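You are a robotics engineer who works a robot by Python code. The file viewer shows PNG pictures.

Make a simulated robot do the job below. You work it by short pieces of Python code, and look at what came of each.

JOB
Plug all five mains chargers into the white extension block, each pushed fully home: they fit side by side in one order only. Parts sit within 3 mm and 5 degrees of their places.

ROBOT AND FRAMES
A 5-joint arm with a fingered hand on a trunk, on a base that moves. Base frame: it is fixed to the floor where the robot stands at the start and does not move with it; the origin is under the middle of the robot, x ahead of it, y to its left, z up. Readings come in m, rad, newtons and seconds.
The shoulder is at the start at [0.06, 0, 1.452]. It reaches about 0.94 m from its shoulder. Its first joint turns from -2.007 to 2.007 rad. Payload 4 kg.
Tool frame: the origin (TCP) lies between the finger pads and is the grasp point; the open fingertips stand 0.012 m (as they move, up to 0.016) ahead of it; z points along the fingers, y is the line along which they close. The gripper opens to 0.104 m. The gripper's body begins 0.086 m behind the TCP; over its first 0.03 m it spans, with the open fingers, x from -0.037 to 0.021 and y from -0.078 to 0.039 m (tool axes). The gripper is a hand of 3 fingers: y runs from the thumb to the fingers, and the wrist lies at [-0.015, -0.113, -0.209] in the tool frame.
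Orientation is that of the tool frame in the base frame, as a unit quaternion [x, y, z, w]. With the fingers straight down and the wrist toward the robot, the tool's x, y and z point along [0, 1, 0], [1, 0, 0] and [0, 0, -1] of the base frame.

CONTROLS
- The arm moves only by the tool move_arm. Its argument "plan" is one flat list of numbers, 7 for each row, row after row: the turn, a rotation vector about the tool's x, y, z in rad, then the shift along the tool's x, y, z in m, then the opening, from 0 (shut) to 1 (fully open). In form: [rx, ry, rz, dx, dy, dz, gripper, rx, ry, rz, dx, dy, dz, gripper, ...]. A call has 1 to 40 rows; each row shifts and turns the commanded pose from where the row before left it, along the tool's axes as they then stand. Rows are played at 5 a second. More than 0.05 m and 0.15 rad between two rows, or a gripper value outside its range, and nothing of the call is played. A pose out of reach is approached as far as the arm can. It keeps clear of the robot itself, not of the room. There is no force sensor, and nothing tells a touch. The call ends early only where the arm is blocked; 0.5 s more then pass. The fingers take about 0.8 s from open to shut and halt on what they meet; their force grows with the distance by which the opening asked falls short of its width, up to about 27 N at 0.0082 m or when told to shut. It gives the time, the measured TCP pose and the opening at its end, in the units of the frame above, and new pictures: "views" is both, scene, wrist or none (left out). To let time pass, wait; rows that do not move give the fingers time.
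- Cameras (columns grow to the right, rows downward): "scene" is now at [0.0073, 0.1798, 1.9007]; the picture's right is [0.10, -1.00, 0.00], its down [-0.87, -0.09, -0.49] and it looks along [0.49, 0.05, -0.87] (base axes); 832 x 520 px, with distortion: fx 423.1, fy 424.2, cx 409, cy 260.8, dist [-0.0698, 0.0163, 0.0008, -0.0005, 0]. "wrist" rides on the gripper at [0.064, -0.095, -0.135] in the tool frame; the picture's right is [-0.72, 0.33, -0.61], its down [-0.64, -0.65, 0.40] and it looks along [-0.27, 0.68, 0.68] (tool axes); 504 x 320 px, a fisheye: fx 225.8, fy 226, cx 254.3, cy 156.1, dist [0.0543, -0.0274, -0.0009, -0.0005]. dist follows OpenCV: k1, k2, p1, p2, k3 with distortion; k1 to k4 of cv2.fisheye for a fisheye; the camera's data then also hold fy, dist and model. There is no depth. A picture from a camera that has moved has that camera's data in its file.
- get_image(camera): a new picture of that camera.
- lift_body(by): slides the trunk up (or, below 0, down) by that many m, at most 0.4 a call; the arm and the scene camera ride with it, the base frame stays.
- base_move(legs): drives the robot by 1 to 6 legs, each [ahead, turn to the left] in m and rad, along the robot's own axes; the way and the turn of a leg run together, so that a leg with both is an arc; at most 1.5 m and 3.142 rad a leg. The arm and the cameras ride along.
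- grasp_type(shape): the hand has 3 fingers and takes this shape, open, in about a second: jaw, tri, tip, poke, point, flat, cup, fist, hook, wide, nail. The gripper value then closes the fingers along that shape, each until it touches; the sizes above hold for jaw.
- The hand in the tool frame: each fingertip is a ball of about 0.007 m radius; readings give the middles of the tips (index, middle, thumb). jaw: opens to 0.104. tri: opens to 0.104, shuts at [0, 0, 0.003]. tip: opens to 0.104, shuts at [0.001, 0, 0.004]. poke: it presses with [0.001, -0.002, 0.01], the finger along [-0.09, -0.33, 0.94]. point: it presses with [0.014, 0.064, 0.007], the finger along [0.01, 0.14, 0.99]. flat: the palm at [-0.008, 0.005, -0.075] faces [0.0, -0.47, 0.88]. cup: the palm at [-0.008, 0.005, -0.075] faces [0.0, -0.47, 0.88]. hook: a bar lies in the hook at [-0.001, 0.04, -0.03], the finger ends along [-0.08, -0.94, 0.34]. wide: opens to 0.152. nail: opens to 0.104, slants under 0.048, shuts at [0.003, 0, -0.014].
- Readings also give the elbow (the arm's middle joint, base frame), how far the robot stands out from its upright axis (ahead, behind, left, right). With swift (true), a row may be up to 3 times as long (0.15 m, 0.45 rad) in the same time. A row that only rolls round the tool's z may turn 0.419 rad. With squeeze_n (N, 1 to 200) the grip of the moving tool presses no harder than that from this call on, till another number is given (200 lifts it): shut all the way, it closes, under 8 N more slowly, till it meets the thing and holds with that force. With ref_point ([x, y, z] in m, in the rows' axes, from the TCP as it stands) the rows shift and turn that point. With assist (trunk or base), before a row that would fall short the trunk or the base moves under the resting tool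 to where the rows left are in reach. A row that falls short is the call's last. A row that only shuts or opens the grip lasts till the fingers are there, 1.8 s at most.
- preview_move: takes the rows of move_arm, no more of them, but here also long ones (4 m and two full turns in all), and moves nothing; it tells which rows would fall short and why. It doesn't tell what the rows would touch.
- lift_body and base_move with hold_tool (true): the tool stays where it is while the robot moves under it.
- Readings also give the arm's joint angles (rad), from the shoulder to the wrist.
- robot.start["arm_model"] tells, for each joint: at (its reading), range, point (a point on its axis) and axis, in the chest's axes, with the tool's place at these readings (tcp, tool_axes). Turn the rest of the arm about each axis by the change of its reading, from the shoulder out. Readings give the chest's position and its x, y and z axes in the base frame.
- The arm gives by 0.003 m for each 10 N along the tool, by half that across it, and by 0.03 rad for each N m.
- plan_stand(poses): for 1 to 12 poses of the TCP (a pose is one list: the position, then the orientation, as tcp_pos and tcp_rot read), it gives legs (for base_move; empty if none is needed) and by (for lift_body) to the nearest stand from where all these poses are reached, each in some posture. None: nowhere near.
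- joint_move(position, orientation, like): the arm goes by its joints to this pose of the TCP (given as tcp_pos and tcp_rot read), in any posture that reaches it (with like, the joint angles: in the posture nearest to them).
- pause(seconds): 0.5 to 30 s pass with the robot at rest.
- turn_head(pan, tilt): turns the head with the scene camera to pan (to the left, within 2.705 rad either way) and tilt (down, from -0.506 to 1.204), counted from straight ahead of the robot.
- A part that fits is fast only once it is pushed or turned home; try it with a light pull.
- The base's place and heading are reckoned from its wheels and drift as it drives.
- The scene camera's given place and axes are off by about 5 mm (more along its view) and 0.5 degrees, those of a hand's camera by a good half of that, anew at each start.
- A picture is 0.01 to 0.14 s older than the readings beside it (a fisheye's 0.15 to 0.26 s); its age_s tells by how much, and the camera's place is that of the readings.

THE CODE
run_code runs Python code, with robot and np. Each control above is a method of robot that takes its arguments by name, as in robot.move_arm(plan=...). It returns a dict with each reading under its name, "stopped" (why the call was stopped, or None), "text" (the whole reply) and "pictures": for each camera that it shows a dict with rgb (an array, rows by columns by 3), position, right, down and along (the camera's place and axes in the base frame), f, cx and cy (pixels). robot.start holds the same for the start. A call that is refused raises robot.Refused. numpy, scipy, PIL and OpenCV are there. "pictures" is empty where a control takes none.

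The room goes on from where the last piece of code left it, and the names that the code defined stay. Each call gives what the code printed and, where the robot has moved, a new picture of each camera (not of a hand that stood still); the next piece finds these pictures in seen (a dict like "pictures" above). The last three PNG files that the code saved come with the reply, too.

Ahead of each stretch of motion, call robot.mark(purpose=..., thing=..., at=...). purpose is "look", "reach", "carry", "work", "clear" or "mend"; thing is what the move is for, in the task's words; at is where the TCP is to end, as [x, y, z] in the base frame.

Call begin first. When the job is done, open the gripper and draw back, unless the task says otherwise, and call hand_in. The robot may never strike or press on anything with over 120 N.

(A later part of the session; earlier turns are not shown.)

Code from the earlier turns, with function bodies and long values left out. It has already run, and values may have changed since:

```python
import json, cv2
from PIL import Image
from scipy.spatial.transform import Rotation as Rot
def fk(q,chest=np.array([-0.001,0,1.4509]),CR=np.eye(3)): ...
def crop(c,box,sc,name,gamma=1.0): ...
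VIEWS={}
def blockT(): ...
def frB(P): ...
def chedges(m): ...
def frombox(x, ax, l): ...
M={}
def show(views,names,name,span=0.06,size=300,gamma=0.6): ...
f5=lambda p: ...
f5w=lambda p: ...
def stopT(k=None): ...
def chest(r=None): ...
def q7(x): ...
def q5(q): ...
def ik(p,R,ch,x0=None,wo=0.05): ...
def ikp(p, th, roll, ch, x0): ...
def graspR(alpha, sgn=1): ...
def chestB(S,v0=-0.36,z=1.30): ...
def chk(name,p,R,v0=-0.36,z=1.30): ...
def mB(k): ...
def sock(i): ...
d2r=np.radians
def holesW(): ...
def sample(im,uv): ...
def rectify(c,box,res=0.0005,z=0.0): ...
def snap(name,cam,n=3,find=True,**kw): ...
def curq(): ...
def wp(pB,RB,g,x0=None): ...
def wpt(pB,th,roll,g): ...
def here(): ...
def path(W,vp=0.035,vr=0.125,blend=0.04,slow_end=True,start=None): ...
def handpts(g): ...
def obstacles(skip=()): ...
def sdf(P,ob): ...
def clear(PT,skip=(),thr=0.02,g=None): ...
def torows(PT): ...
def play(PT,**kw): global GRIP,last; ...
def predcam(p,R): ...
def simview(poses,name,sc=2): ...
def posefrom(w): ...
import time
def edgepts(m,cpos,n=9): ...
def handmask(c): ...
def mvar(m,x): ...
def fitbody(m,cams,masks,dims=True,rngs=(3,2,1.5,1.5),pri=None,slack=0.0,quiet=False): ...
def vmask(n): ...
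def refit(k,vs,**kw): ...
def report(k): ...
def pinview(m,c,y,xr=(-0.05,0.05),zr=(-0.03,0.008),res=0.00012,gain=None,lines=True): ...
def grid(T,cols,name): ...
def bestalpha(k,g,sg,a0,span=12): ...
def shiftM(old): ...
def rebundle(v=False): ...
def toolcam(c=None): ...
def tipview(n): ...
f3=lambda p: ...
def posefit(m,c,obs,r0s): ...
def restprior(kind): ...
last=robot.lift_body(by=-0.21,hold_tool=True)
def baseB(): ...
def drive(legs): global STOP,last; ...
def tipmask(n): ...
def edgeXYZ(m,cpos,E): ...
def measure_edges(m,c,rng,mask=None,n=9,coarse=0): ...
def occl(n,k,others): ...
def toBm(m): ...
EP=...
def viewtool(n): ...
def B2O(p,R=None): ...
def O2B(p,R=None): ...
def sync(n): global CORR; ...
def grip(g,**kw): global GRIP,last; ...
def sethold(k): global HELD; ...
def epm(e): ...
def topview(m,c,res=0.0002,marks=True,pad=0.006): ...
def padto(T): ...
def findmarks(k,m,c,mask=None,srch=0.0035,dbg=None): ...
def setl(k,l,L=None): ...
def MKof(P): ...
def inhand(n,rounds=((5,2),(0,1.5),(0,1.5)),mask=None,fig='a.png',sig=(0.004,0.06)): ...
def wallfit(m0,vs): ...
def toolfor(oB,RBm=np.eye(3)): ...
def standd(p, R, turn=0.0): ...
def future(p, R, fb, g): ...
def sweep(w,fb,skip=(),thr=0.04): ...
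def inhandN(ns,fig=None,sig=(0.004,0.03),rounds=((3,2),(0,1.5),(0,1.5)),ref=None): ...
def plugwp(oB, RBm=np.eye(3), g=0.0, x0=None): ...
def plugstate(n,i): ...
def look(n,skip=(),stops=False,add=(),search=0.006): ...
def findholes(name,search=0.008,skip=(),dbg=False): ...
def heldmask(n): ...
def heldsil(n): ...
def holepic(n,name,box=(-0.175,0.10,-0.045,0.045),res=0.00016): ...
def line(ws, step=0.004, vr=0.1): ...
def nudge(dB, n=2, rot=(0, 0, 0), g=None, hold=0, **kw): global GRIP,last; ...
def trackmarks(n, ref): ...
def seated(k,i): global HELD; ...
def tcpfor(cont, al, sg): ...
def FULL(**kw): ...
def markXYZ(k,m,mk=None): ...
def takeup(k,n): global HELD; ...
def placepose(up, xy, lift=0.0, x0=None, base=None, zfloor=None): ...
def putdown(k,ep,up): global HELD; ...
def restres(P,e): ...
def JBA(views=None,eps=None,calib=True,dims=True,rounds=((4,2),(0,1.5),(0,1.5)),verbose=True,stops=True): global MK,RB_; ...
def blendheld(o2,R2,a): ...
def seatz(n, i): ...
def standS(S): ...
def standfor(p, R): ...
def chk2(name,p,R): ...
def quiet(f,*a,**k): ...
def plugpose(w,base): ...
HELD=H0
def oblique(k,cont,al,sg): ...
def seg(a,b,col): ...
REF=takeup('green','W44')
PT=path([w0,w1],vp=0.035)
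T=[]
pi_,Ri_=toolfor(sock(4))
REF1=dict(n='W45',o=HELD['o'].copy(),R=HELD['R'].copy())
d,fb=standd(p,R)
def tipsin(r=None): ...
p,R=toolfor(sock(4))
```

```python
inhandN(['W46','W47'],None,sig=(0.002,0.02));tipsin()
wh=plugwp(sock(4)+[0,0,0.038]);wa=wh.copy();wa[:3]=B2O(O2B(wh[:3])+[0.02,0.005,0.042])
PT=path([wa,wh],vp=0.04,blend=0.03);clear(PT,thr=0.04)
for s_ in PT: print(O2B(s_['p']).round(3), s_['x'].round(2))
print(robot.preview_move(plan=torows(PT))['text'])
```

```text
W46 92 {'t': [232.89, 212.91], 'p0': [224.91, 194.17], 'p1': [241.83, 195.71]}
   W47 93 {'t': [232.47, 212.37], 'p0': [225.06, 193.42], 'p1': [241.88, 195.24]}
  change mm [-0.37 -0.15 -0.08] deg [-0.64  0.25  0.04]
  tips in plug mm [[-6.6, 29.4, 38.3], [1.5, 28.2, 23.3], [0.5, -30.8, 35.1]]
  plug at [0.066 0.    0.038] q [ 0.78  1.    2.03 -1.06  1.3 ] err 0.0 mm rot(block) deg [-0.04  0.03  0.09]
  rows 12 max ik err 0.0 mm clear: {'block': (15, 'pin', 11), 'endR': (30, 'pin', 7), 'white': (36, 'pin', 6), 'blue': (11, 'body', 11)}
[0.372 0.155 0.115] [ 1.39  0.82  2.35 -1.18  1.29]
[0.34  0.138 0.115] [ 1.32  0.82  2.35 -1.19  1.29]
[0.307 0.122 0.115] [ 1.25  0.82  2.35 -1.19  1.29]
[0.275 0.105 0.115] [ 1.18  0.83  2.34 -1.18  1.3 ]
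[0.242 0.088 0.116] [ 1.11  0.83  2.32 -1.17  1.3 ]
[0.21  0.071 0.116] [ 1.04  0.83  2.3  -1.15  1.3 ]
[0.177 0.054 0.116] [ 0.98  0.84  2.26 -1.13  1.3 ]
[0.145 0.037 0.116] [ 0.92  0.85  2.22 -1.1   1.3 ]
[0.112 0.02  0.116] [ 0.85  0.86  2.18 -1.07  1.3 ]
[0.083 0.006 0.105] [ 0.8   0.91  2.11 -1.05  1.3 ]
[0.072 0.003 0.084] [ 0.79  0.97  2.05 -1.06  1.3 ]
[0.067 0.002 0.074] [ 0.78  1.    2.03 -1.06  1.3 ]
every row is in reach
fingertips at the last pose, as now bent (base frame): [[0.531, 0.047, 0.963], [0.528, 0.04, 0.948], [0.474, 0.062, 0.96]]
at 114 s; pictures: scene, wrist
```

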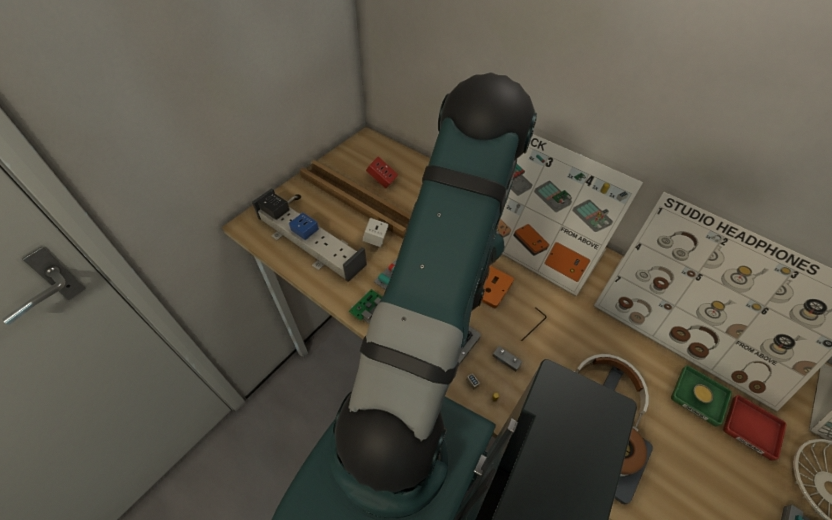

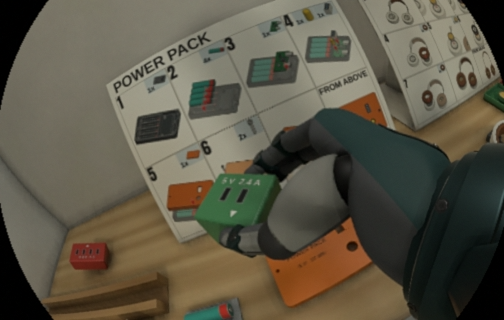

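```python
play(PT)
look('W48',add=['red0','blueIn','blackIn'])
snap('S10','scene',4)
inhandN(['W48'],'b.png',sig=(0.002,0.02));tipsin();plugstate('W48',4)
show(['W48'],['blue','black','red'],'a.png',span=0.055,size=350)
crop(VIEWS['S10']['c'],(240,170,400,290),6,'c.png',0.7)
```

```text
t 116.7 tcpB [0.0669 0.0021 0.0734] miss mm (tcp, fk) [ 0.3  0.1 -0.4] [ 0.1 -0.1 -0.2] rot deg [-0.  -0.1 -0. ] w 0.0381 q [ 0.784  1.005  2.028 -1.065  1.297] chest z 1.2453
W48 off [-0.0025  0.0005] holes [3, 4, 12, 13, 14]
W48 v [-1.  -1.2 -0.9 -1.9 -0.9  0.2] +- [0.2 0.2 0.3] med res 0.38 [('red0', 62, []), ('blackIn', 79, []), ('blueIn', 37, [])]
  tool [0.0683 0.0012 0.0735] corr mm [ 0.7 -1.3 -1.4] deg [ 0.05 -0.16  0.09]
S10 off [-0.0025  0.001 ] holes []
   W48 92 {'t': [233.33, 212.76], 'p0': [225.14, 194.22], 'p1': [242.15, 195.64]}
  change mm [ 0.9  -0.8   0.47] deg [-0.26 -0.06  0.42]
  tips in plug mm [[-7.2, 30.1, 38.0], [0.9, 28.9, 23.0], [-0.6, -29.4, 34.7]]
  plug o-sock mm [ 2.18 -1.37 38.17] tips xy mm [ 2.25 -1.39] rot deg [-0.07 -0.23  0.58]
at 117 s; pictures: scene, wrist, b.png, a.png, c.png
```

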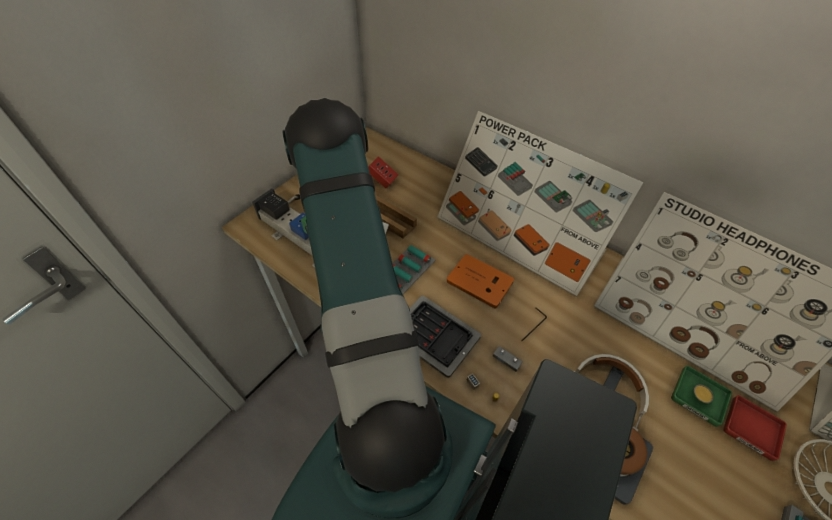

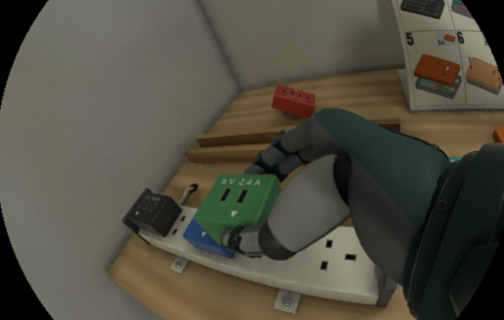

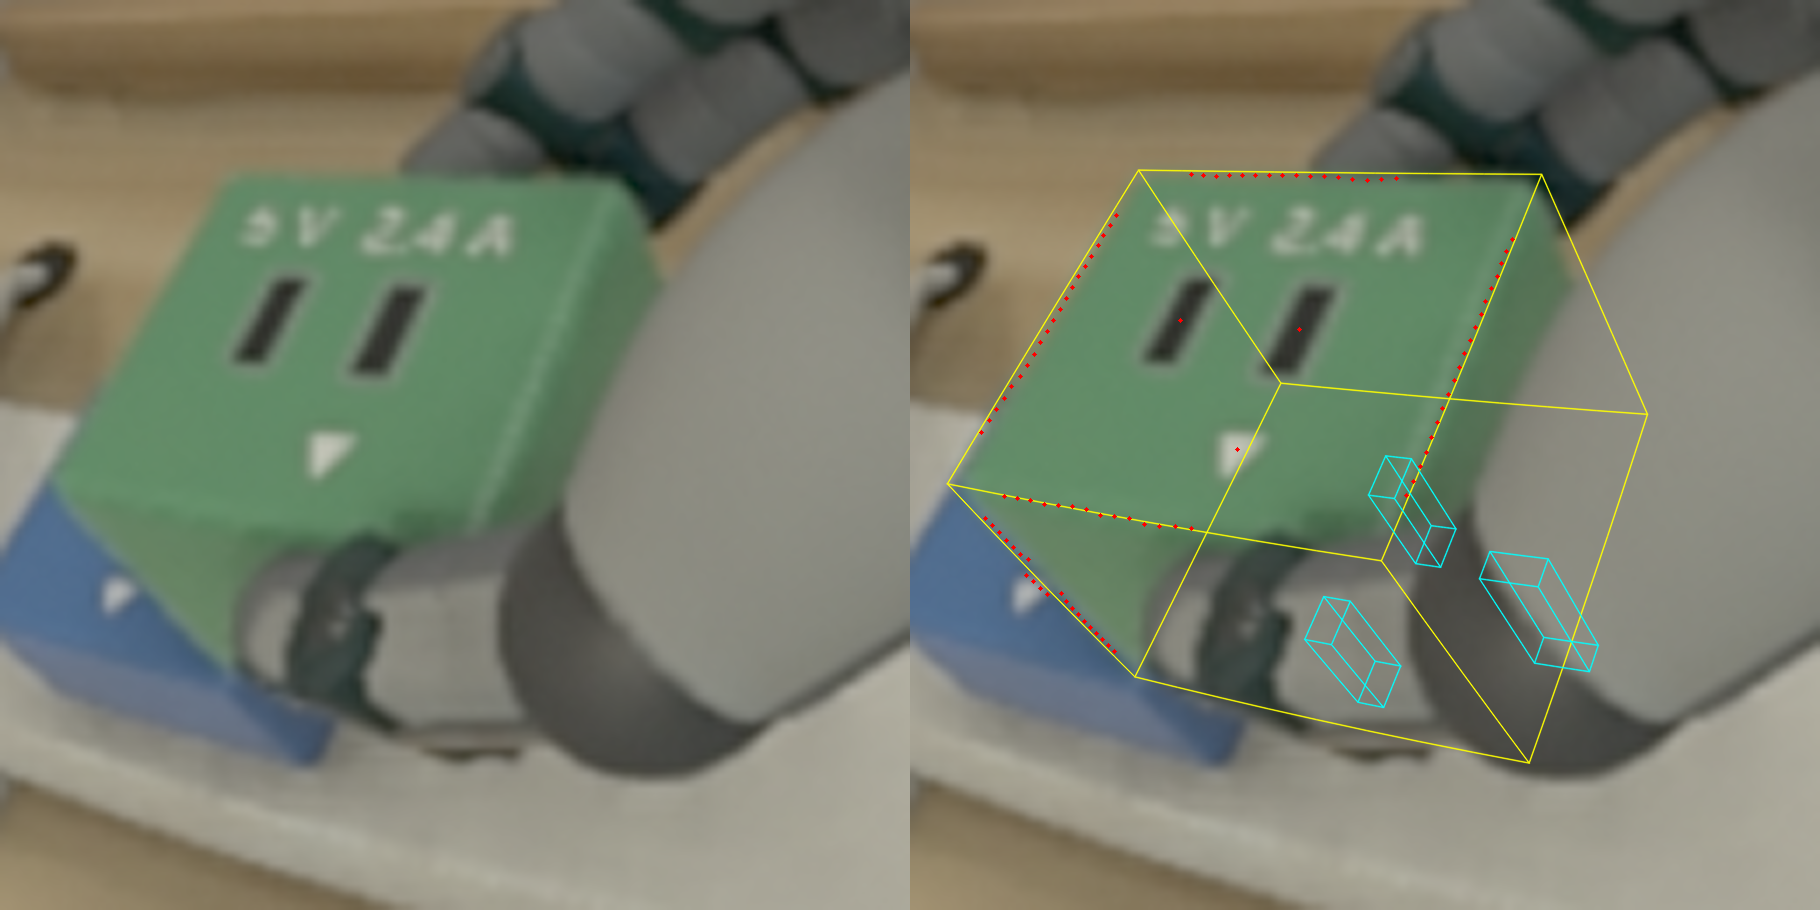

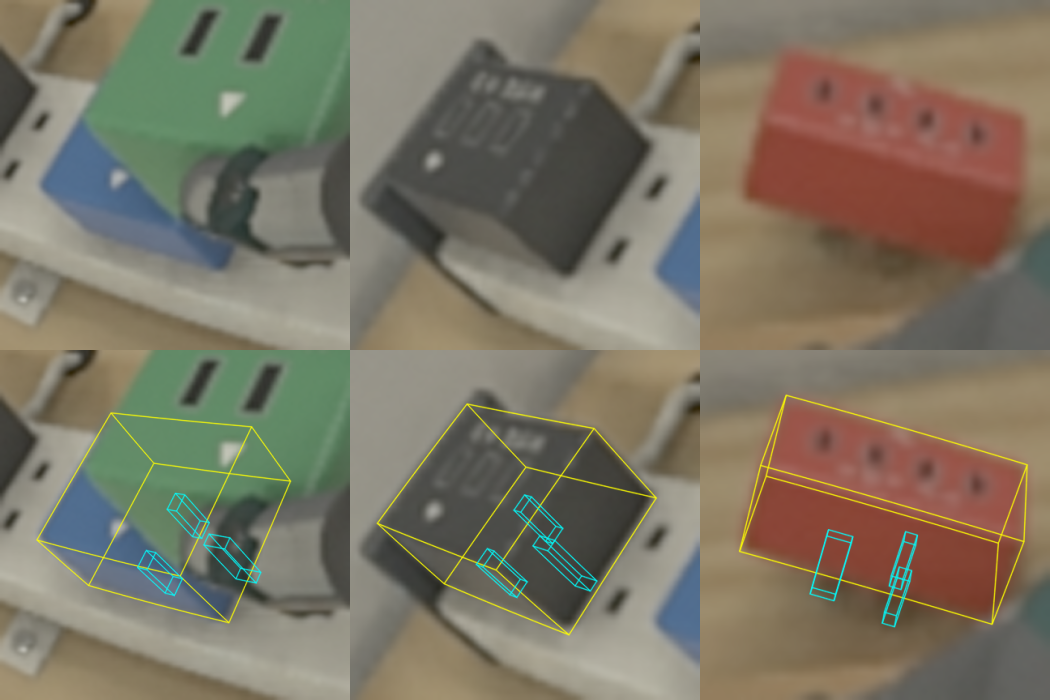

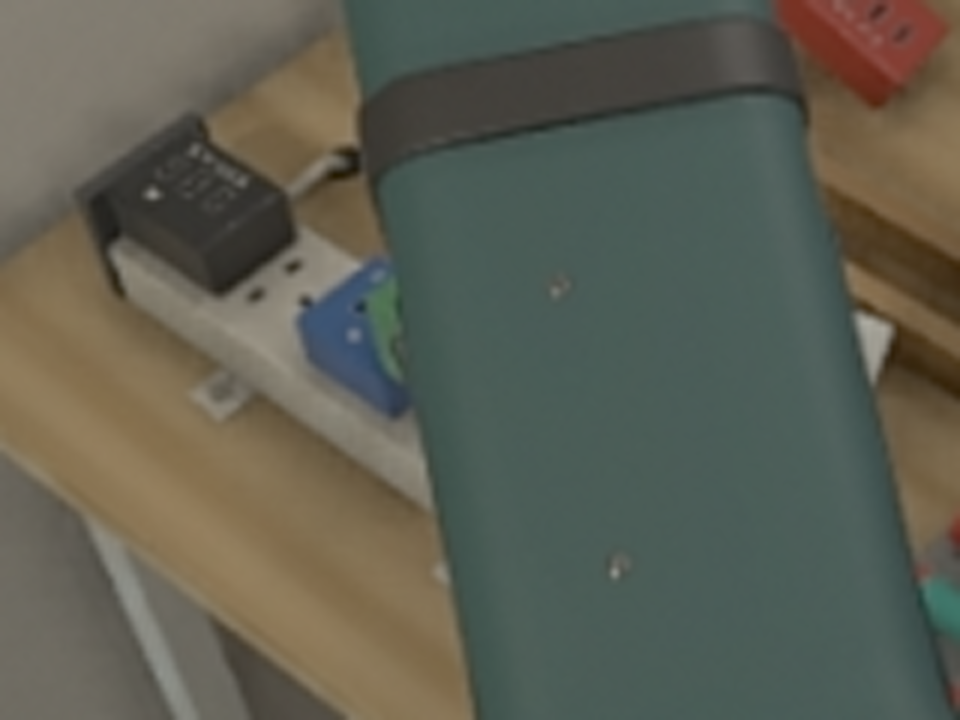

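```python
for e in('red0','blackIn'): EP[e]['v'].append('S10')
FULL(verbose=False);sync('W48')
H48=(HELD['o'].copy(),HELD['R'].copy())
for ns in (['W46'],['W47'],['W48'],['W46','W47','W48']):
    HELD['o'],HELD['R']=H48[0].copy(),H48[1].copy();quiet(inhandN,ns,None,sig=(0.004,0.04));print(ns);plugstate('W48',4)
for n in('W45','W46','W47','W48'): tipsin(VIEWS[n]['r'])
print(M['green']['l'],M['green']['r'],M['green']['h'])
print(REF['o'],HELD['o'],np.degrees(Rot.from_matrix(REF['R'].T@HELD['R']).as_rotvec()))
holepic('W48','a.png',box=(-0.03,0.18,-0.045,0.045),res=0.00016)
```

```text
tool [0.0682 0.0013 0.0734] corr mm [-0.6 -0.8 -1.4] deg [ 0.03 -0.12  0.05]
['W46']
  plug o-sock mm [ 1.35 -0.23 37.5 ] tips xy mm [1.44 0.03] rot deg [ 0.84 -0.26  0.14]
['W47']
  plug o-sock mm [ 1.12 -1.03 37.82] tips xy mm [ 1.07 -1.13] rot deg [-0.31  0.14 -0.6 ]
['W48']
  plug o-sock mm [ 1.94 -1.21 37.94] tips xy mm [ 1.98 -1.23] rot deg [-0.07 -0.1   0.6 ]
['W46', 'W47', 'W48']
  plug o-sock mm [ 1.25 -0.58 37.53] tips xy mm [ 1.24 -0.47] rot deg [0.36 0.03 0.14]
  tips in plug mm [[-6.8, 29.6, 38.3], [1.3, 29.4, 22.8], [1.1, -29.6, 35.3]]
  tips in plug mm [[-6.8, 29.6, 38.3], [1.4, 28.3, 23.3], [0.6, -30.1, 36.4]]
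  tips in plug mm [[-6.8, 29.6, 38.3], [1.4, 28.3, 23.3], [0.4, -30.7, 35.3]]
  tips in plug mm [[-6.8, 29.6, 38.3], [1.4, 28.3, 23.3], [0.3, -29.9, 35.4]]
0.035017585254879274 0.021649372332631533 0.04496283691179328
[-0.0304  0.0001  0.0178] [-0.0313 -0.0006  0.0175] [ 0.0366 -0.8599  0.9915]
at 117 s; pictures: a.png
```

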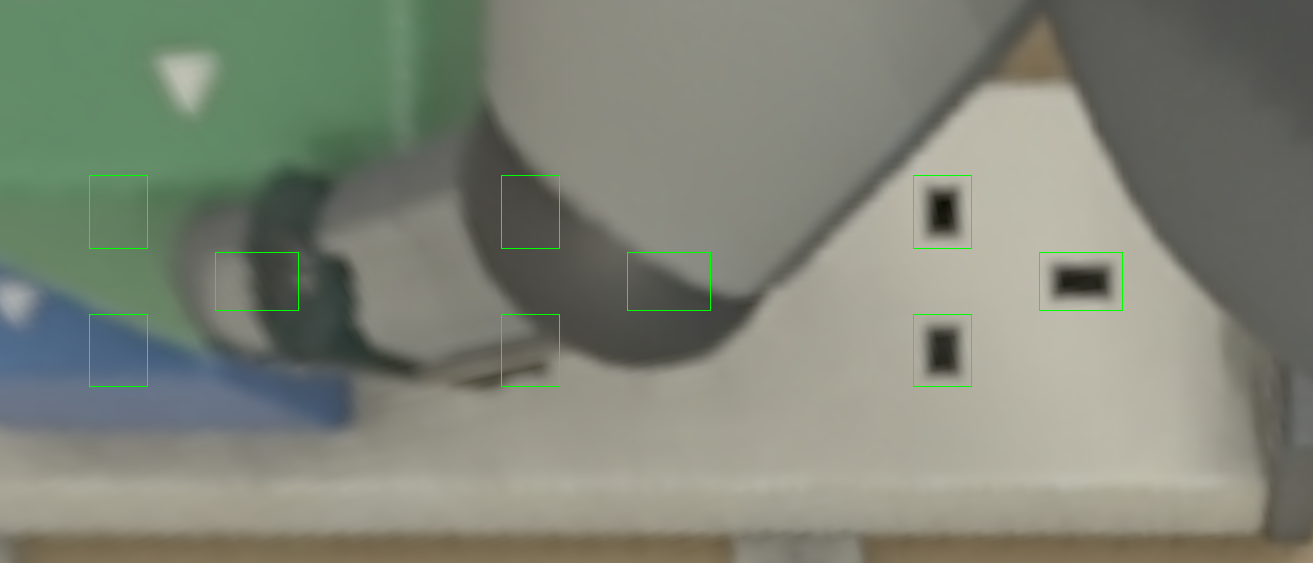

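```python
robot.mark(purpose="work",thing="green charger",at=[float(x) for x in B2O(toolfor(sock(4))[0])])
play(line([plugwp(sock(4)+[0,0,0.0245])],0.005))
look('W49',add=['red0','blueIn','blackIn'])
plugstate('W49',4)
inhandN(['W46','W47','W48','W49'],None,sig=(0.003,0.03));plugstate('W49',4);tipsin()
REF2=dict(n='W49',o=HELD['o'].copy(),R=HELD['R'].copy())
```

```text
plug at [0.066  0.     0.0245] q [ 0.78  1.04  2.   -1.07  1.3 ] err 0.0 mm rot(block) deg [-0.01  0.01  0.03]
  t 117.6 tcpB [0.067  0.0011 0.0597] miss mm (tcp, fk) [-0.9  0.5 -0.6] [0.7 0.9 0.5] rot deg [-0.   0.1  0.1] w 0.0381 q [ 0.784  1.042  2.    -1.07   1.304] chest z 1.2455
W49 off [ 0.0005 -0.001 ] holes [3, 4, 12, 13, 14]
W49 v [ 0.1 -0.4  1.8  0.4  0.2 -0.5] +- [0.1 0.2 0.3] med res 0.28 [('red0', 63, []), ('blackIn', 78, []), ('blueIn', 45, [])]
  tool [0.0673 0.0024 0.0624] corr mm [ 0.7 -0.9  0.2] deg [-0.05 -0.08  0.03]
  plug o-sock mm [ 0.33  0.18 26.61] tips xy mm [0.3  0.13] rot deg [-0.16  0.1  -0.03]
   W46 92 {'t': [232.88, 212.9], 'p0': [224.91, 194.17], 'p1': [241.82, 195.72]}
   W47 93 {'t': [232.47, 212.38], 'p0': [225.06, 193.42], 'p1': [241.88, 195.24]}
   W48 93 {'t': [233.32, 212.76], 'p0': [225.14, 194.22], 'p1': [242.14, 195.65]}
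   W49 92 {'t': [233.32, 212.76], 'p0': [225.14, 194.22], 'p1': [242.14, 195.66]}
  change mm [-0.19  0.15 -0.21] deg [0.   0.14 0.38]
  plug o-sock mm [ 0.14  0.33 26.4 ] tips xy mm [0.06 0.28] rot deg [-0.16  0.24  0.35]
  tips in plug mm [[-6.5, 29.5, 38.5], [1.7, 28.1, 23.5], [0.2, -30.0, 35.7]]
at 118 s; pictures: scene, wrist
```

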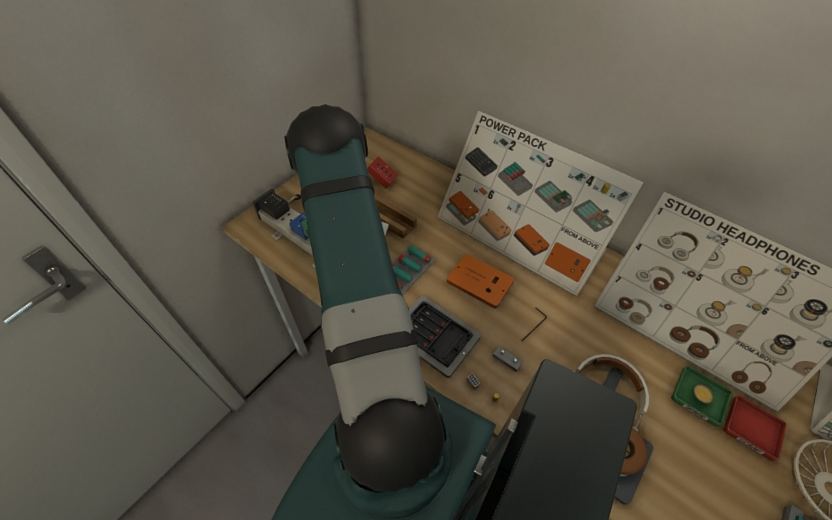

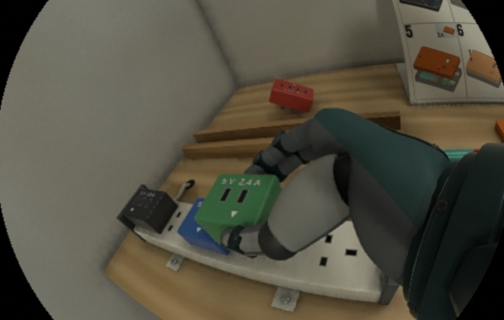

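```python
nudge([0,-0.0002,-0.008],n=3)
look('W50',add=['red0','blueIn','blackIn'])
trackmarks('W50',REF2);plugstate('W50',4)
```

```text
moved fk mm [ 0.8 -0.7 -8.2] tcp [0.0681 0.001  0.055 ] w 0.0381 None
W50 off [-0.0005  0.    ] holes [3, 4, 13, 14]
W50 v [-0.1 -0.1 -0.9  0.5 -1.5 -1.4] +- [0.1 0.2 0.3] med res 0.29 [('red0', 63, []), ('blackIn', 79, []), ('blueIn', 45, [])]
  tool [0.0675 0.0023 0.0538] corr mm [ 0.1 -0.3 -0.2] deg [ 0.08 -0.04  0.06]
  slip in grip mm [-0.22  0.13 -0.11] deg [-0.12 -0.49 -0.17] rms 0.1
  plug o-sock mm [ 0.36  0.34 17.65] tips xy mm [0.44 0.29] rot deg [-0.18 -0.26  0.22]
at 119 s; pictures: scene, wrist
```

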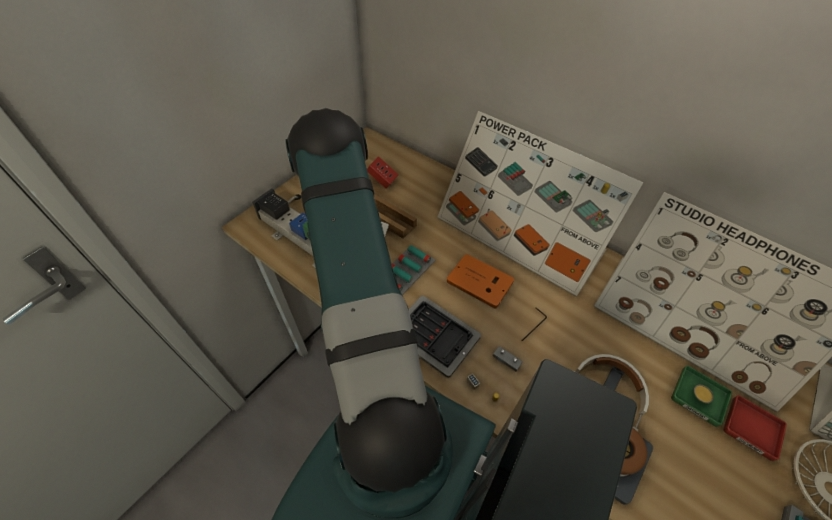

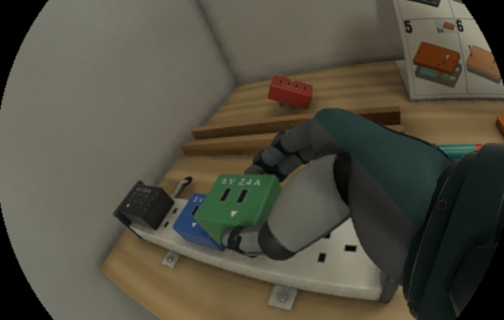

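```python
nudge([-0.0002,0,-0.009],n=3)
look('W51',add=['red0','blueIn','blackIn'])
trackmarks('W51',REF2);plugstate('W51',4)
```

```text
moved fk mm [ 0.2  0.3 -7.8] tcp [0.0671 0.0024 0.0467] w 0.0379 None
W51 off [-0.0005 -0.0005] holes [3, 4, 13, 14]
W51 v [-0.4 -1.2  0.7  0.3 -0.7 -1.3] +- [0.1 0.2 0.2] med res 0.31 [('red0', 62, []), ('blackIn', 77, []), ('blueIn', 49, ['p0'])]
  tool [0.0678 0.0025 0.0467] corr mm [ 0.2 -0.4  0.5] deg [0.08 0.06 0.06]
  slip in grip mm [-0.39  0.13  0.39] deg [-0.56 -0.1  -0.8 ] rms 0.21
  plug o-sock mm [ 0.18  0.36 11.12] tips xy mm [0.09 0.18] rot deg [-0.59  0.27 -0.42]
at 119 s; pictures: scene, wrist
```

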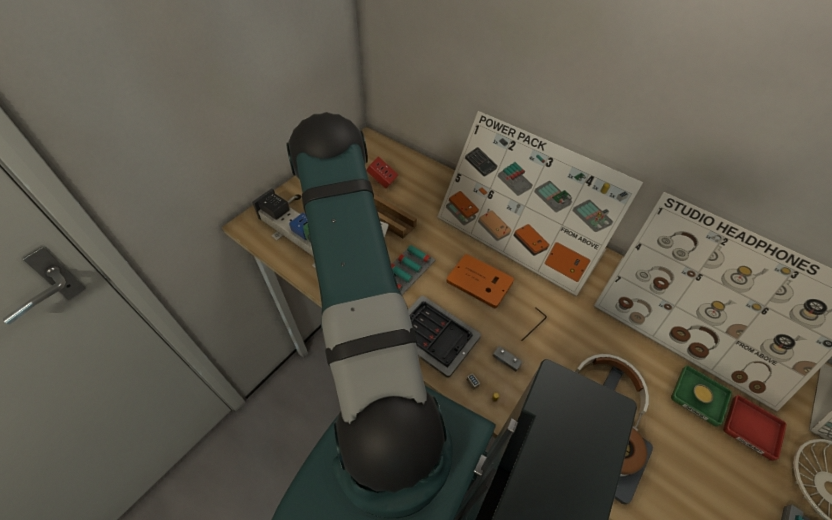

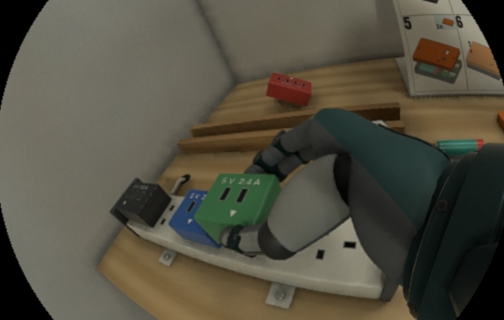

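```python
nudge([0,0,-0.015],n=4)
look('W52',add=['red0','blueIn','blackIn'])
trackmarks('W52',REF2);seatz('W52',4);tipsin()
pt,Rt=viewtool('W52');clear([dict(B=(pt,Rt),g=0.46,p=None,R=None)],thr=0.03)
```

```text
moved fk mm [ -0.3  -0.4 -11.1] tcp [0.0676 0.0021 0.0352] w 0.0385 None
W52 off [ 0.0005 -0.0015] holes [3, 4, 13, 14]
W52 v [ 0.4 -1.   1.   0.7 -1.1  0.2] +- [0.1 0.2 0.2] med res 0.3 [('red0', 63, []), ('blackIn', 78, []), ('blueIn', 50, ['t', 'p0'])]
  tool [0.0671 0.0028 0.036 ] corr mm [-0.3  0.3  0.9] deg [-0.01  0.04 -0.02]
  slip in grip mm [-0.43 -0.16  2.43] deg [-1.65 -2.1  -0.43] rms 0.22
  plug o-sock mm [ 0.5  -0.12  2.41] tips xy mm [ 0.93 -0.54] rot deg [-1.33 -1.35  0.02]
   along the ray to v=0: x 0.54 z 3.64 mm
  tips in plug mm [[-6.2, 29.6, 37.1], [1.4, 28.7, 21.8], [-0.5, -29.5, 34.4]]
  rows 1 max ik err 0.0 mm clear: {'table': (13, 'pin', 0), 'block': (-19, 'pin', 0), 'endR': (6, 'cuff', 0), 'white': (29, 'knuckle', 0), 'blue': (4, 'body', 0)}
at 121 s; pictures: scene, wrist
```

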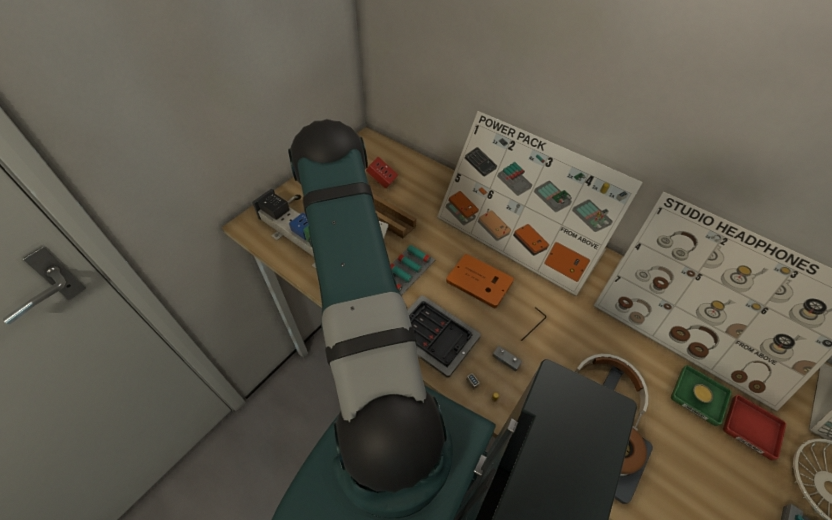

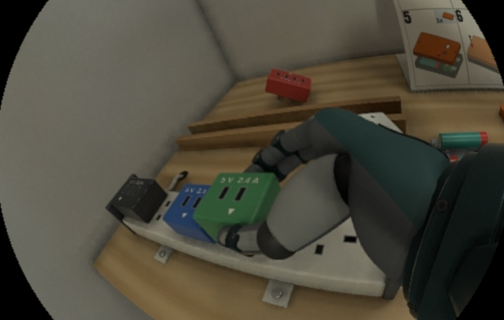

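```python
nudge([0,0,-0.0065],n=3)
look('W53',add=['red0','blueIn','blackIn'])
trackmarks('W53',REF2);seatz('W53',4);tipsin()
pt,Rt=viewtool('W53');clear([dict(B=(pt,Rt),g=0.46,p=None,R=None)],thr=0.03)
EP['greenIn']=dict(k='green',x=np.r_[sock(4),0,0,0.],v=[]);m0=dict(M['green']);M['green']['o']=frB(sock(4));M['green']['R']=blockT()[1].copy()
show(['W53'],['green'],'a.png',span=0.055,size=600)
```

```text
moved fk mm [ 1.3  0.2 -2.9] tcp [0.0669 0.0029 0.0342] w 0.0391 None
W53 off [-0.001  0.   ] holes [3, 13, 14]
W53 v [ 0.  -0.8 -0.6  0.4 -0.2 -0.8] +- [0.1 0.2 0.2] med res 0.31 [('red0', 62, []), ('blackIn', 78, []), ('blueIn', 49, ['t', 'p0'])]
  tool [0.0679 0.0023 0.0327] corr mm [-0.9 -0.4  0.5] deg [-0.06  0.08  0.09]
  slip in grip mm [-0.67 -0.18  3.16] deg [-0.53 -1.77 -1.01] rms 0.19
  plug o-sock mm [ 0.61  0.18 -0.19] tips xy mm [0.84 0.2 ] rot deg [ 0.05 -0.71 -0.52]
   along the ray to v=0: x 0.23 z 0.01 mm
  tips in plug mm [[-7.0, 27.3, 37.1], [0.2, 28.8, 21.7], [-0.9, -30.4, 35.1]]
  rows 1 max ik err 0.0 mm clear: {'table': (10, 'pin', 0), 'block': (-18, 'pin', 0), 'endR': (3, 'cuff', 0), 'white': (27, 'knuckle', 0), 'blue': (5, 'body', 0)}
at 122 s; pictures: scene, wrist, a.png
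```

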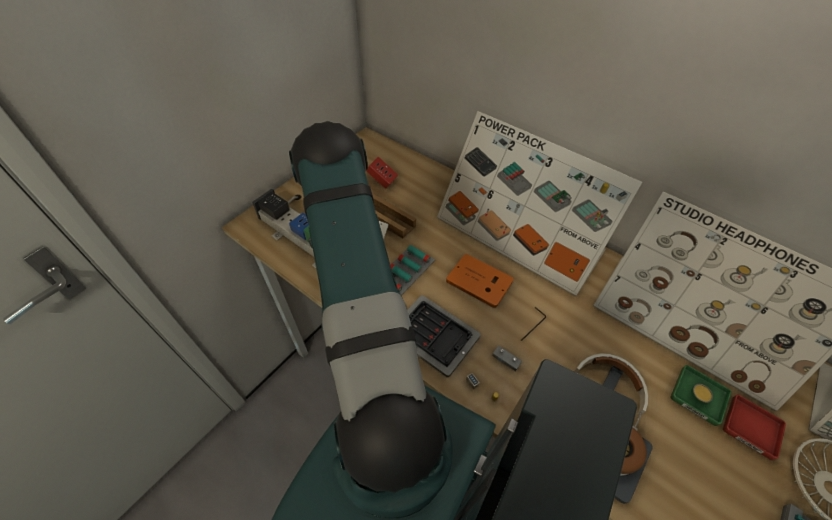

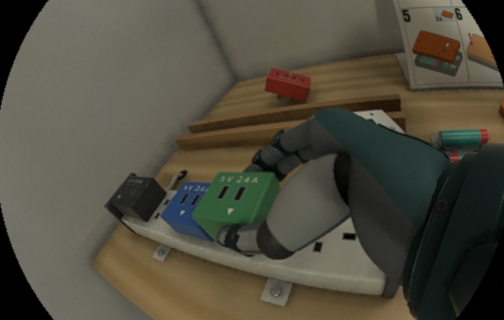

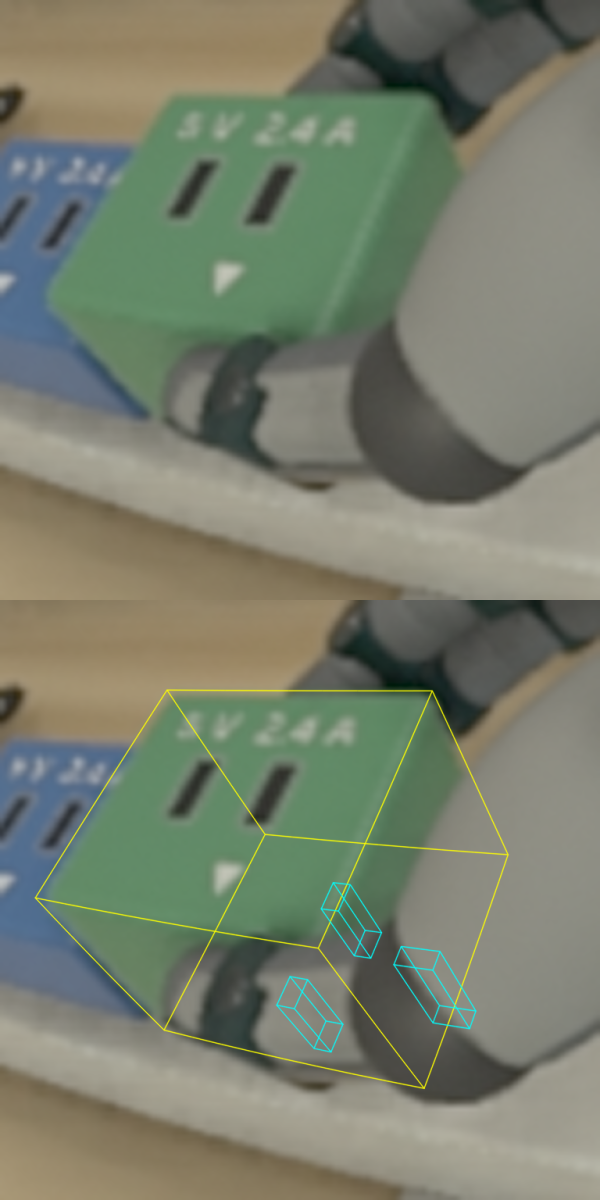

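```python
nudge([0,0,0.0148],n=3)
look('W54',add=['red0','blueIn','blackIn'])
trackmarks('W54',REF2);seatz('W54',4);tipsin()
```

```text
moved fk mm [-1.3  0.4  4.5] tcp [0.0659 0.0023 0.036 ] w 0.0388 None
W54 off [-0.001  0.   ] holes [3, 4, 13, 14]
W54 v [-1.2 -1.3  0.1  0.  -3.2  1. ] +- [0.1 0.2 0.2] med res 0.3 [('red0', 63, []), ('blackIn', 78, []), ('blueIn', 47, ['t', 'p0'])]
  tool [0.0671 0.0023 0.0354] corr mm [-0.3 -0.8 -1.3] deg [0.11 0.1  0.11]
  slip in grip mm [ 0.4  -0.62  0.9 ] deg [-0.53 -0.93 -0.48] rms 0.17
  plug o-sock mm [ 0.93 -0.57  0.23] tips xy mm [ 1.15 -0.74] rot deg [-0.55 -0.71 -0.  ]
   along the ray to v=0: x 0.20 z 0.03 mm
  tips in plug mm [[-7.3, 28.2, 38.3], [0.3, 29.7, 23.0], [0.0, -29.1, 33.9]]
at 123 s; pictures: scene, wrist
```

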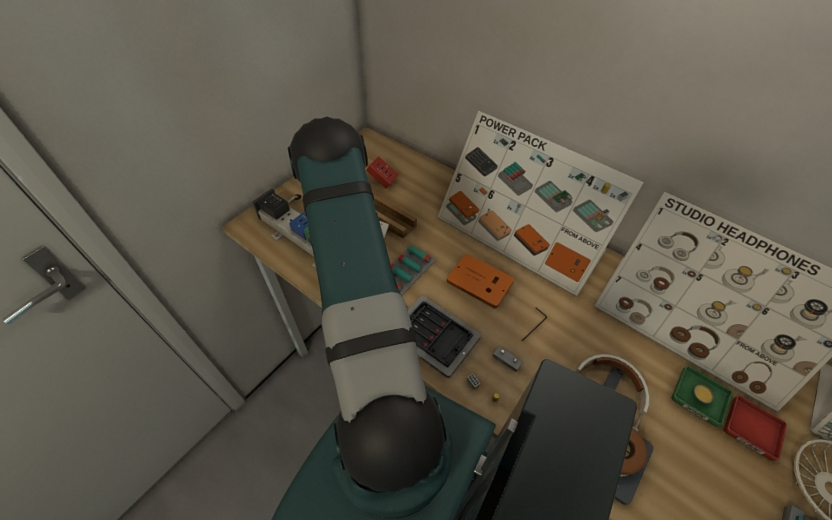

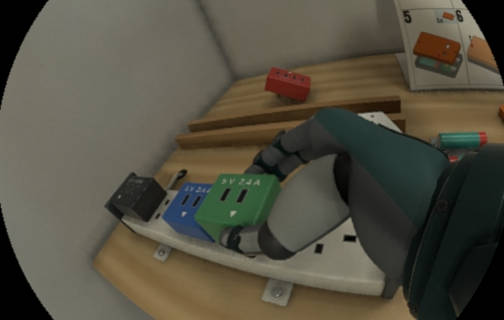

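```python
robot.mark(purpose="clear",thing="green charger",at=[float(x) for x in B2O(np.array([0.08,0.0,0.10]))])
grip(0.68);seated('green',4)
look('W55',add=['red0','blueIn','blackIn','greenIn'])
setl('white',0.016);JBA(views=EP['white1']['v'],eps=['white1'],calib=False,dims=False,stops=False,verbose=False);report('white');sync('W55')
contW=(0.002,0,0.028);o,R=mB('white')
for a in(20,22,23,24,25):
    g=tcpfor(contW,a,1);chk2('pick a%d'%a,o+R@g,R@graspR(d2r(a),1));chk2('   pre',o+R@(g-0.06*graspR(d2r(a),1)[:,2]),R@graspR(d2r(a),1))
    clear([dict(B=(o+R@g,R@graspR(d2r(a),1)),g=0.68,p=None,R=None)],thr=0.03)
```

```text
grip 0.07 [[0.0064, 0.0432, 0.0046], [-0.0117, 0.0433, 0.0039], [0.0002, -0.0437, 0.003]] None
W55 off [-0.0005 -0.0005] holes [3, 4, 14]
W55 v [ 0.1 -0.9  0.  -1.2 -1.1  0.8] +- [0.1 0.1 0.1] med res 0.37 [('red0', 63, []), ('blackIn', 77, []), ('blueIn', 59, ['t', 'p0', 'p1']), ('greenIn', 37, ['t', 'p0', 'p1'])]
  tool [0.0663 0.0016 0.037 ] corr mm [-0.2 -0.8 -0.6] deg [ 0.09 -0.03  0.04]
  o [ 0.1571  0.1058 -0.0154] l,r 16.0 33.9 Y az -155.1 tilt X 13.0 Y -0.1 zmin body -19.0 pins [-35.6 -35.6 -35.9]
  tool [0.0663 0.0016 0.037 ] corr mm [-0.2 -0.8 -0.6] deg [ 0.09 -0.03  0.04]
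pick a20           S=0.442 q=[ 1.13  1.34  0.86  1.59 -2.94] err 0.0mm 0.0deg wrist [0.078 0.193 0.222] cam [0.166 0.213 0.158]
   pre             S=0.434 q=[ 1.13  1.2   0.96  1.63 -2.94] err 0.0mm 0.0deg wrist [0.072 0.19  0.282] cam [0.159 0.21  0.218]
  rows 1 max ik err 0.0 mm clear: {'block': (28, 'ftip', 0), 'endR': (11, 'finger', 0), 'rail1': (17, 'ttip', 0), 'white': (10, 'ttip', 0)}
pick a22           S=0.466 q=[ 1.08  1.4   0.74  1.66 -2.88] err 0.0mm 0.0deg wrist [0.072 0.19  0.221] cam [0.161 0.211 0.16 ]
   pre             S=0.455 q=[ 1.08  1.25  0.86  1.69 -2.88] err 0.0mm 0.0deg wrist [0.063 0.186 0.28 ] cam [0.152 0.207 0.219]
  rows 1 max ik err 0.0 mm clear: {'block': (28, 'ftip', 0), 'endR': (11, 'finger', 0), 'rail1': (17, 'ttip', 0), 'white': (10, 'ttip', 0)}
pick a23           S=0.478 q=[ 1.06  1.44  0.66  1.71 -2.86] err 0.0mm 0.0deg wrist [0.068 0.188 0.22 ] cam [0.159 0.21  0.16 ]
   pre             S=0.467 q=[ 1.06  1.28  0.8   1.72 -2.86] err 0.0mm 0.0deg wrist [0.059 0.184 0.279] cam [0.149 0.205 0.219]
  rows 1 max ik err 0.0 mm clear: {'block': (28, 'ftip', 0), 'endR': (11, 'finger', 0), 'rail1': (17, 'ttip', 0), 'white': (10, 'ttip', 0)}
pick a24           S=0.491 q=[ 1.04  1.5   0.55  1.76 -2.83] err 0.0mm 0.0deg wrist [0.065 0.187 0.219] cam [0.156 0.209 0.161]
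   pre             S=0.478 q=[ 1.04  1.32  0.73  1.76 -2.83] err 0.0mm 0.0deg wrist [0.055 0.182 0.278] cam [0.146 0.204 0.22 ]
  rows 1 max ik err 0.0 mm clear: {'block': (28, 'ftip', 0), 'endR': (11, 'finger', 0), 'rail1': (17, 'ttip', 0), 'white': (10, 'ttip', 0)}
pick a25           S=0.503 q=[ 1.02  1.59  0.37  1.86 -2.8 ] err 0.0mm 0.0deg wrist [0.062 0.185 0.218] cam [0.154 0.208 0.162]
   pre             S=0.489 q=[ 1.02  1.36  0.64  1.81 -2.8 ] err 0.0mm 0.0deg wrist [0.051 0.18  0.276] cam [0.143 0.202 0.22 ]
  rows 1 max ik err 0.0 mm clear: {'block': (27, 'ftip', 0), 'endR': (10, 'finger', 0), 'rail1': (17, 'ttip', 0), 'white': (10, 'ttip', 0)}
at 124 s; pictures: scene, wrist
```

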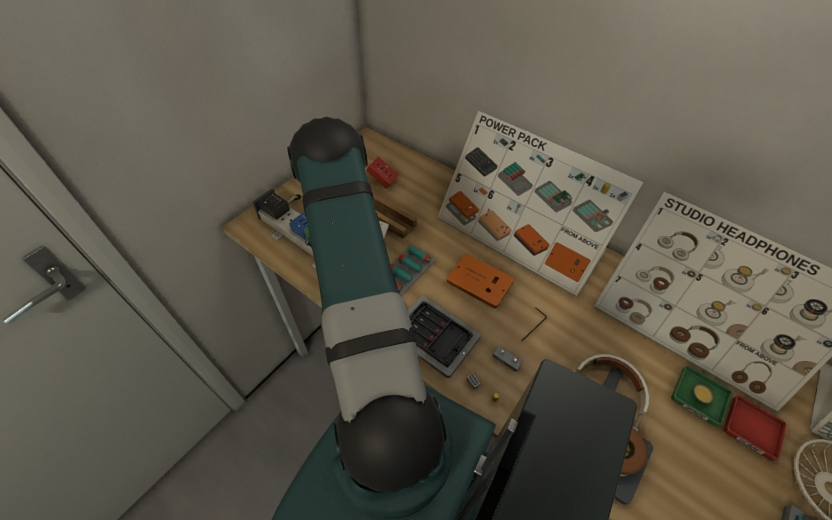

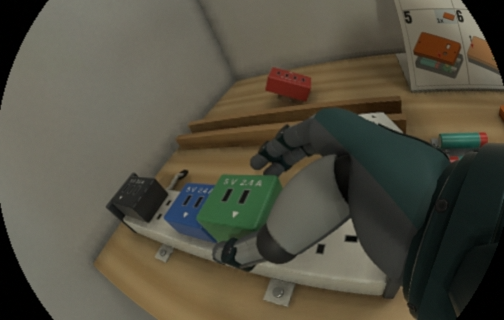

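```python
al=22;gW=tcpfor(contW,al,1);o,R=mB('white');pg=o+R@gW;Rg=R@graspR(d2r(al),1)
d,fb=standd(pg,Rg)
xg,_,_=ik(pg,Rg,fb);thg=xg[1]+xg[2]+xg[3]
xp,e=ikp(pg+[0,0,0.06],thg,xg[4],fb,xg);w1=np.r_[fk(q7(xp),*chest())[0],thg,xg[4],0.68];print(xp,O2B(w1[:3]))
h=here();w0=wpt(O2B(h[:3])+[0.008,0,0.05],h[3],h[4],0.68)
wm=0.5*(w0+w1);wm[2]+=0.02
PT=path([w0,wm,w1],vp=0.04,vr=0.135);clear(PT,thr=0.04);sweep(w1,fb,thr=0.05)
for s_ in PT[::2]: print(O2B(s_['p']).round(3), s_['x'].round(2), 'tool z',O2B(s_['p'],s_['R'])[1][:,2].round(2))
print(robot.preview_move(plan=torows(PT))['text'])
```

```text
drive 0.112 -> base [ 0.525  -0.3308] q [ 1.08  1.4   0.74  1.66 -2.88] err 0.0 mm 0.01 deg
[ 1.082   1.2626  0.8363  1.703  -2.8831] [0.2729 0.1232 0.0755]
  rows 35 max ik err 0.0 mm clear: {'block': (39, 'ftip', 0), 'endR': (28, 'cuff', 0), 'white': (31, 'ftip', 21), 'green': (13, 'ftip', 0)}
  rows 30 max ik err 0.0 mm clear: {'endR': (43, 'ftip', 29), 'white': (39, 'ftip', 29)}
[0.07  0.002 0.057] [ 0.79  1.05  2.   -1.08  1.3 ] tool z [-0.89 -0.07 -0.46]
[0.084 0.008 0.088] [ 0.81  0.89  2.08 -0.9   1.1 ] tool z [-0.78 -0.07 -0.62]
[0.096 0.015 0.09 ] [ 0.83  0.81  2.07 -0.7   0.84] tool z [-0.62 -0.08 -0.78]
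[0.108 0.022 0.092] [ 0.84  0.75  2.04 -0.5   0.59] tool z [-0.43 -0.08 -0.9 ]
[0.12  0.03  0.094] [ 0.86  0.72  1.98 -0.31  0.34] tool z [-0.23 -0.07 -0.97]
[0.132 0.037 0.095] [ 0.86  0.71  1.91 -0.11  0.09] tool z [-0.03 -0.04 -1.  ]
[0.144 0.044 0.097] [ 0.87  0.71  1.83  0.07 -0.16] tool z [ 0.15  0.   -0.99]
[0.156 0.051 0.099] [ 0.88  0.73  1.75  0.24 -0.41] tool z [ 0.29  0.06 -0.95]
[0.167 0.059 0.1  ] [ 0.89  0.76  1.66  0.41 -0.66] tool z [ 0.4   0.14 -0.91]
[0.179 0.066 0.1  ] [ 0.89  0.8   1.58  0.56 -0.91] tool z [ 0.47  0.22 -0.86]
[0.191 0.073 0.097] [ 0.9   0.85  1.5   0.7  -1.17] tool z [ 0.5   0.29 -0.82]
[0.204 0.081 0.093] [ 0.92  0.9   1.42  0.85 -1.42] tool z [ 0.49  0.36 -0.8 ]
[0.216 0.088 0.09 ] [ 0.94  0.95  1.34  0.99 -1.68] tool z [ 0.45  0.39 -0.8 ]
[0.228 0.096 0.087] [ 0.96  1.    1.26  1.13 -1.94] tool z [ 0.39  0.4  -0.83]
[0.241 0.104 0.084] [ 0.99  1.06  1.17  1.28 -2.21] tool z [ 0.33  0.36 -0.87]
[0.254 0.112 0.08 ] [ 1.02  1.13  1.06  1.44 -2.48] tool z [ 0.25  0.28 -0.93]
[0.267 0.119 0.077] [ 1.06  1.21  0.92  1.61 -2.75] tool z [ 0.18  0.15 -0.97]
[0.273 0.123 0.075] [ 1.08  1.26  0.84  1.7  -2.88] tool z [ 0.14  0.07 -0.99]
every row is in reach
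fingertips at the last pose, as now bent (base frame): [[0.499, -0.195, 0.959], [0.498, -0.177, 0.956], [0.586, -0.184, 0.959]]
at 124 s; pictures: scene, wrist
```

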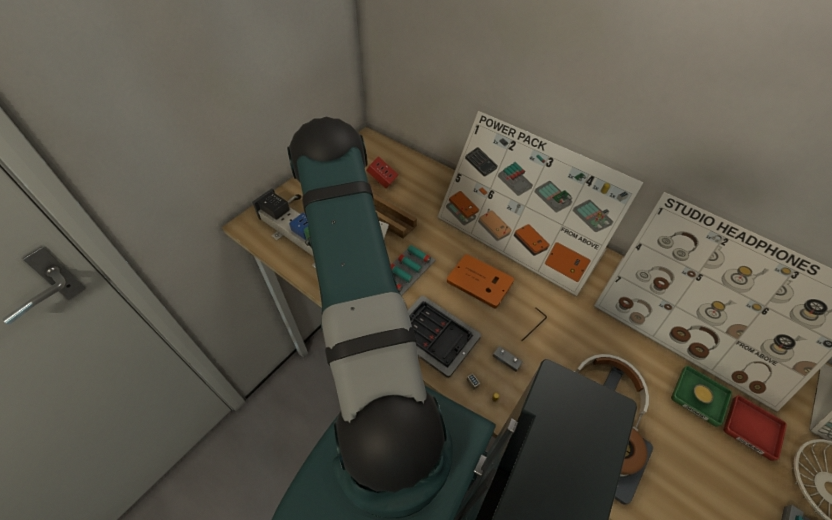

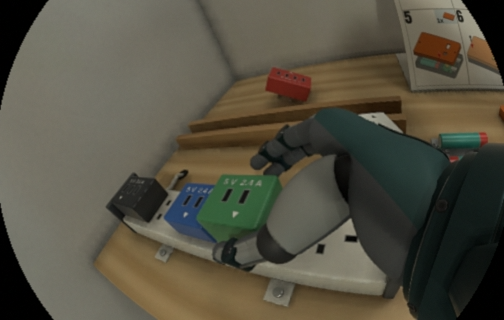

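```python
wm[2]+=0.022;w0[2]+=0.008
PT=path([w0,wm,w1],vp=0.04,vr=0.135);clear(PT,thr=0.06)
robot.mark(purpose="reach",thing="white charger",at=[float(x) for x in B2O(pg)])
play(PT)
drive([[float(d),0.0]])
CORR=(np.zeros(3),np.eye(3))
snap('S11','scene',3,search=0.012)
for e in('blueIn','blackIn'): EP[e]['v'].append('S11')
look('W56',stops=True,search=0.012,add=['white1','blueIn','greenIn','blackIn'])
JBA(views=['S11','W56'],eps=[],calib=False,dims=False,stops=True);sync('W56');baseB()
show(['W56'],['white','green','blue'],'a.png',span=0.055,size=400)
```

```text
rows 35 max ik err 0.0 mm clear: {'block': (38, 'ftip', 0), 'endR': (28, 'cuff', 0), 'white': (40, 'finger', 0), 'green': (13, 'ftip', 0), 'blue': (41, 'ftip', 0)}
  t 131.1 tcpB [0.2742 0.1223 0.0763] miss mm (tcp, fk) [-1.3 -0.9  0.8] [-0.4 -1.3  0.4] rot deg [-0.1  0.   0.1] w 0.07 q [ 1.084  1.26   0.841  1.703 -2.883] chest z 1.2456
stopped None [0.026, -0.2559, 1.35]
base [ 0.5268 -0.3326] heading 98.6 shoulder [ 0.4675 -0.3416]
S11 off [-0.002  0.001] holes [3, 4]
W56 off [-0.003  -0.0015] holes [3, 4]
s_7 [0.0045 0.0027 0.0122] +- [0.001  0.0016 0.0021]
W56 v [ 0.   0.  -0.9 -2.8  0.3  0. ] +- [0.9 0.9 0.4] med res 0.4 [('blackIn', 33, []), ('blueIn', 64, []), ('white1', 34, ['p0']), ('greenIn', 31, ['p0', 'p1'])]
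  tool [0.1654 0.1073 0.0746] corr mm [-1.1  0.4 -1.6] deg [ 0.01 -0.12  0.03]
s_7 [0.0045 0.004  0.0101] +- [0.0009 0.0014 0.0018]
S11 v [-0.1  0.1 -0.3 -0.1  1.  -1.2] +- [0.9 0.8 0.9] med res 0.2 [('blackIn', 69, []), ('blueIn', 63, [])]
W56 v [ 0.1 -0.1 -1.  -2.4  0.4  1.5] +- [0.9 0.8 0.4] med res 0.44 [('blackIn', 33, []), ('blueIn', 65, []), ('white1', 34, ['t', 'p0']), ('greenIn', 31, ['p0', 'p1'])]
  tool [0.1655 0.1072 0.0745] corr mm [-1.   0.5 -1.8] deg [-0.   -0.1   0.11]
base [ 0.5257 -0.3319] heading 98.6 shoulder [ 0.4663 -0.3409]
at 133 s; pictures: scene, wrist, a.png
```

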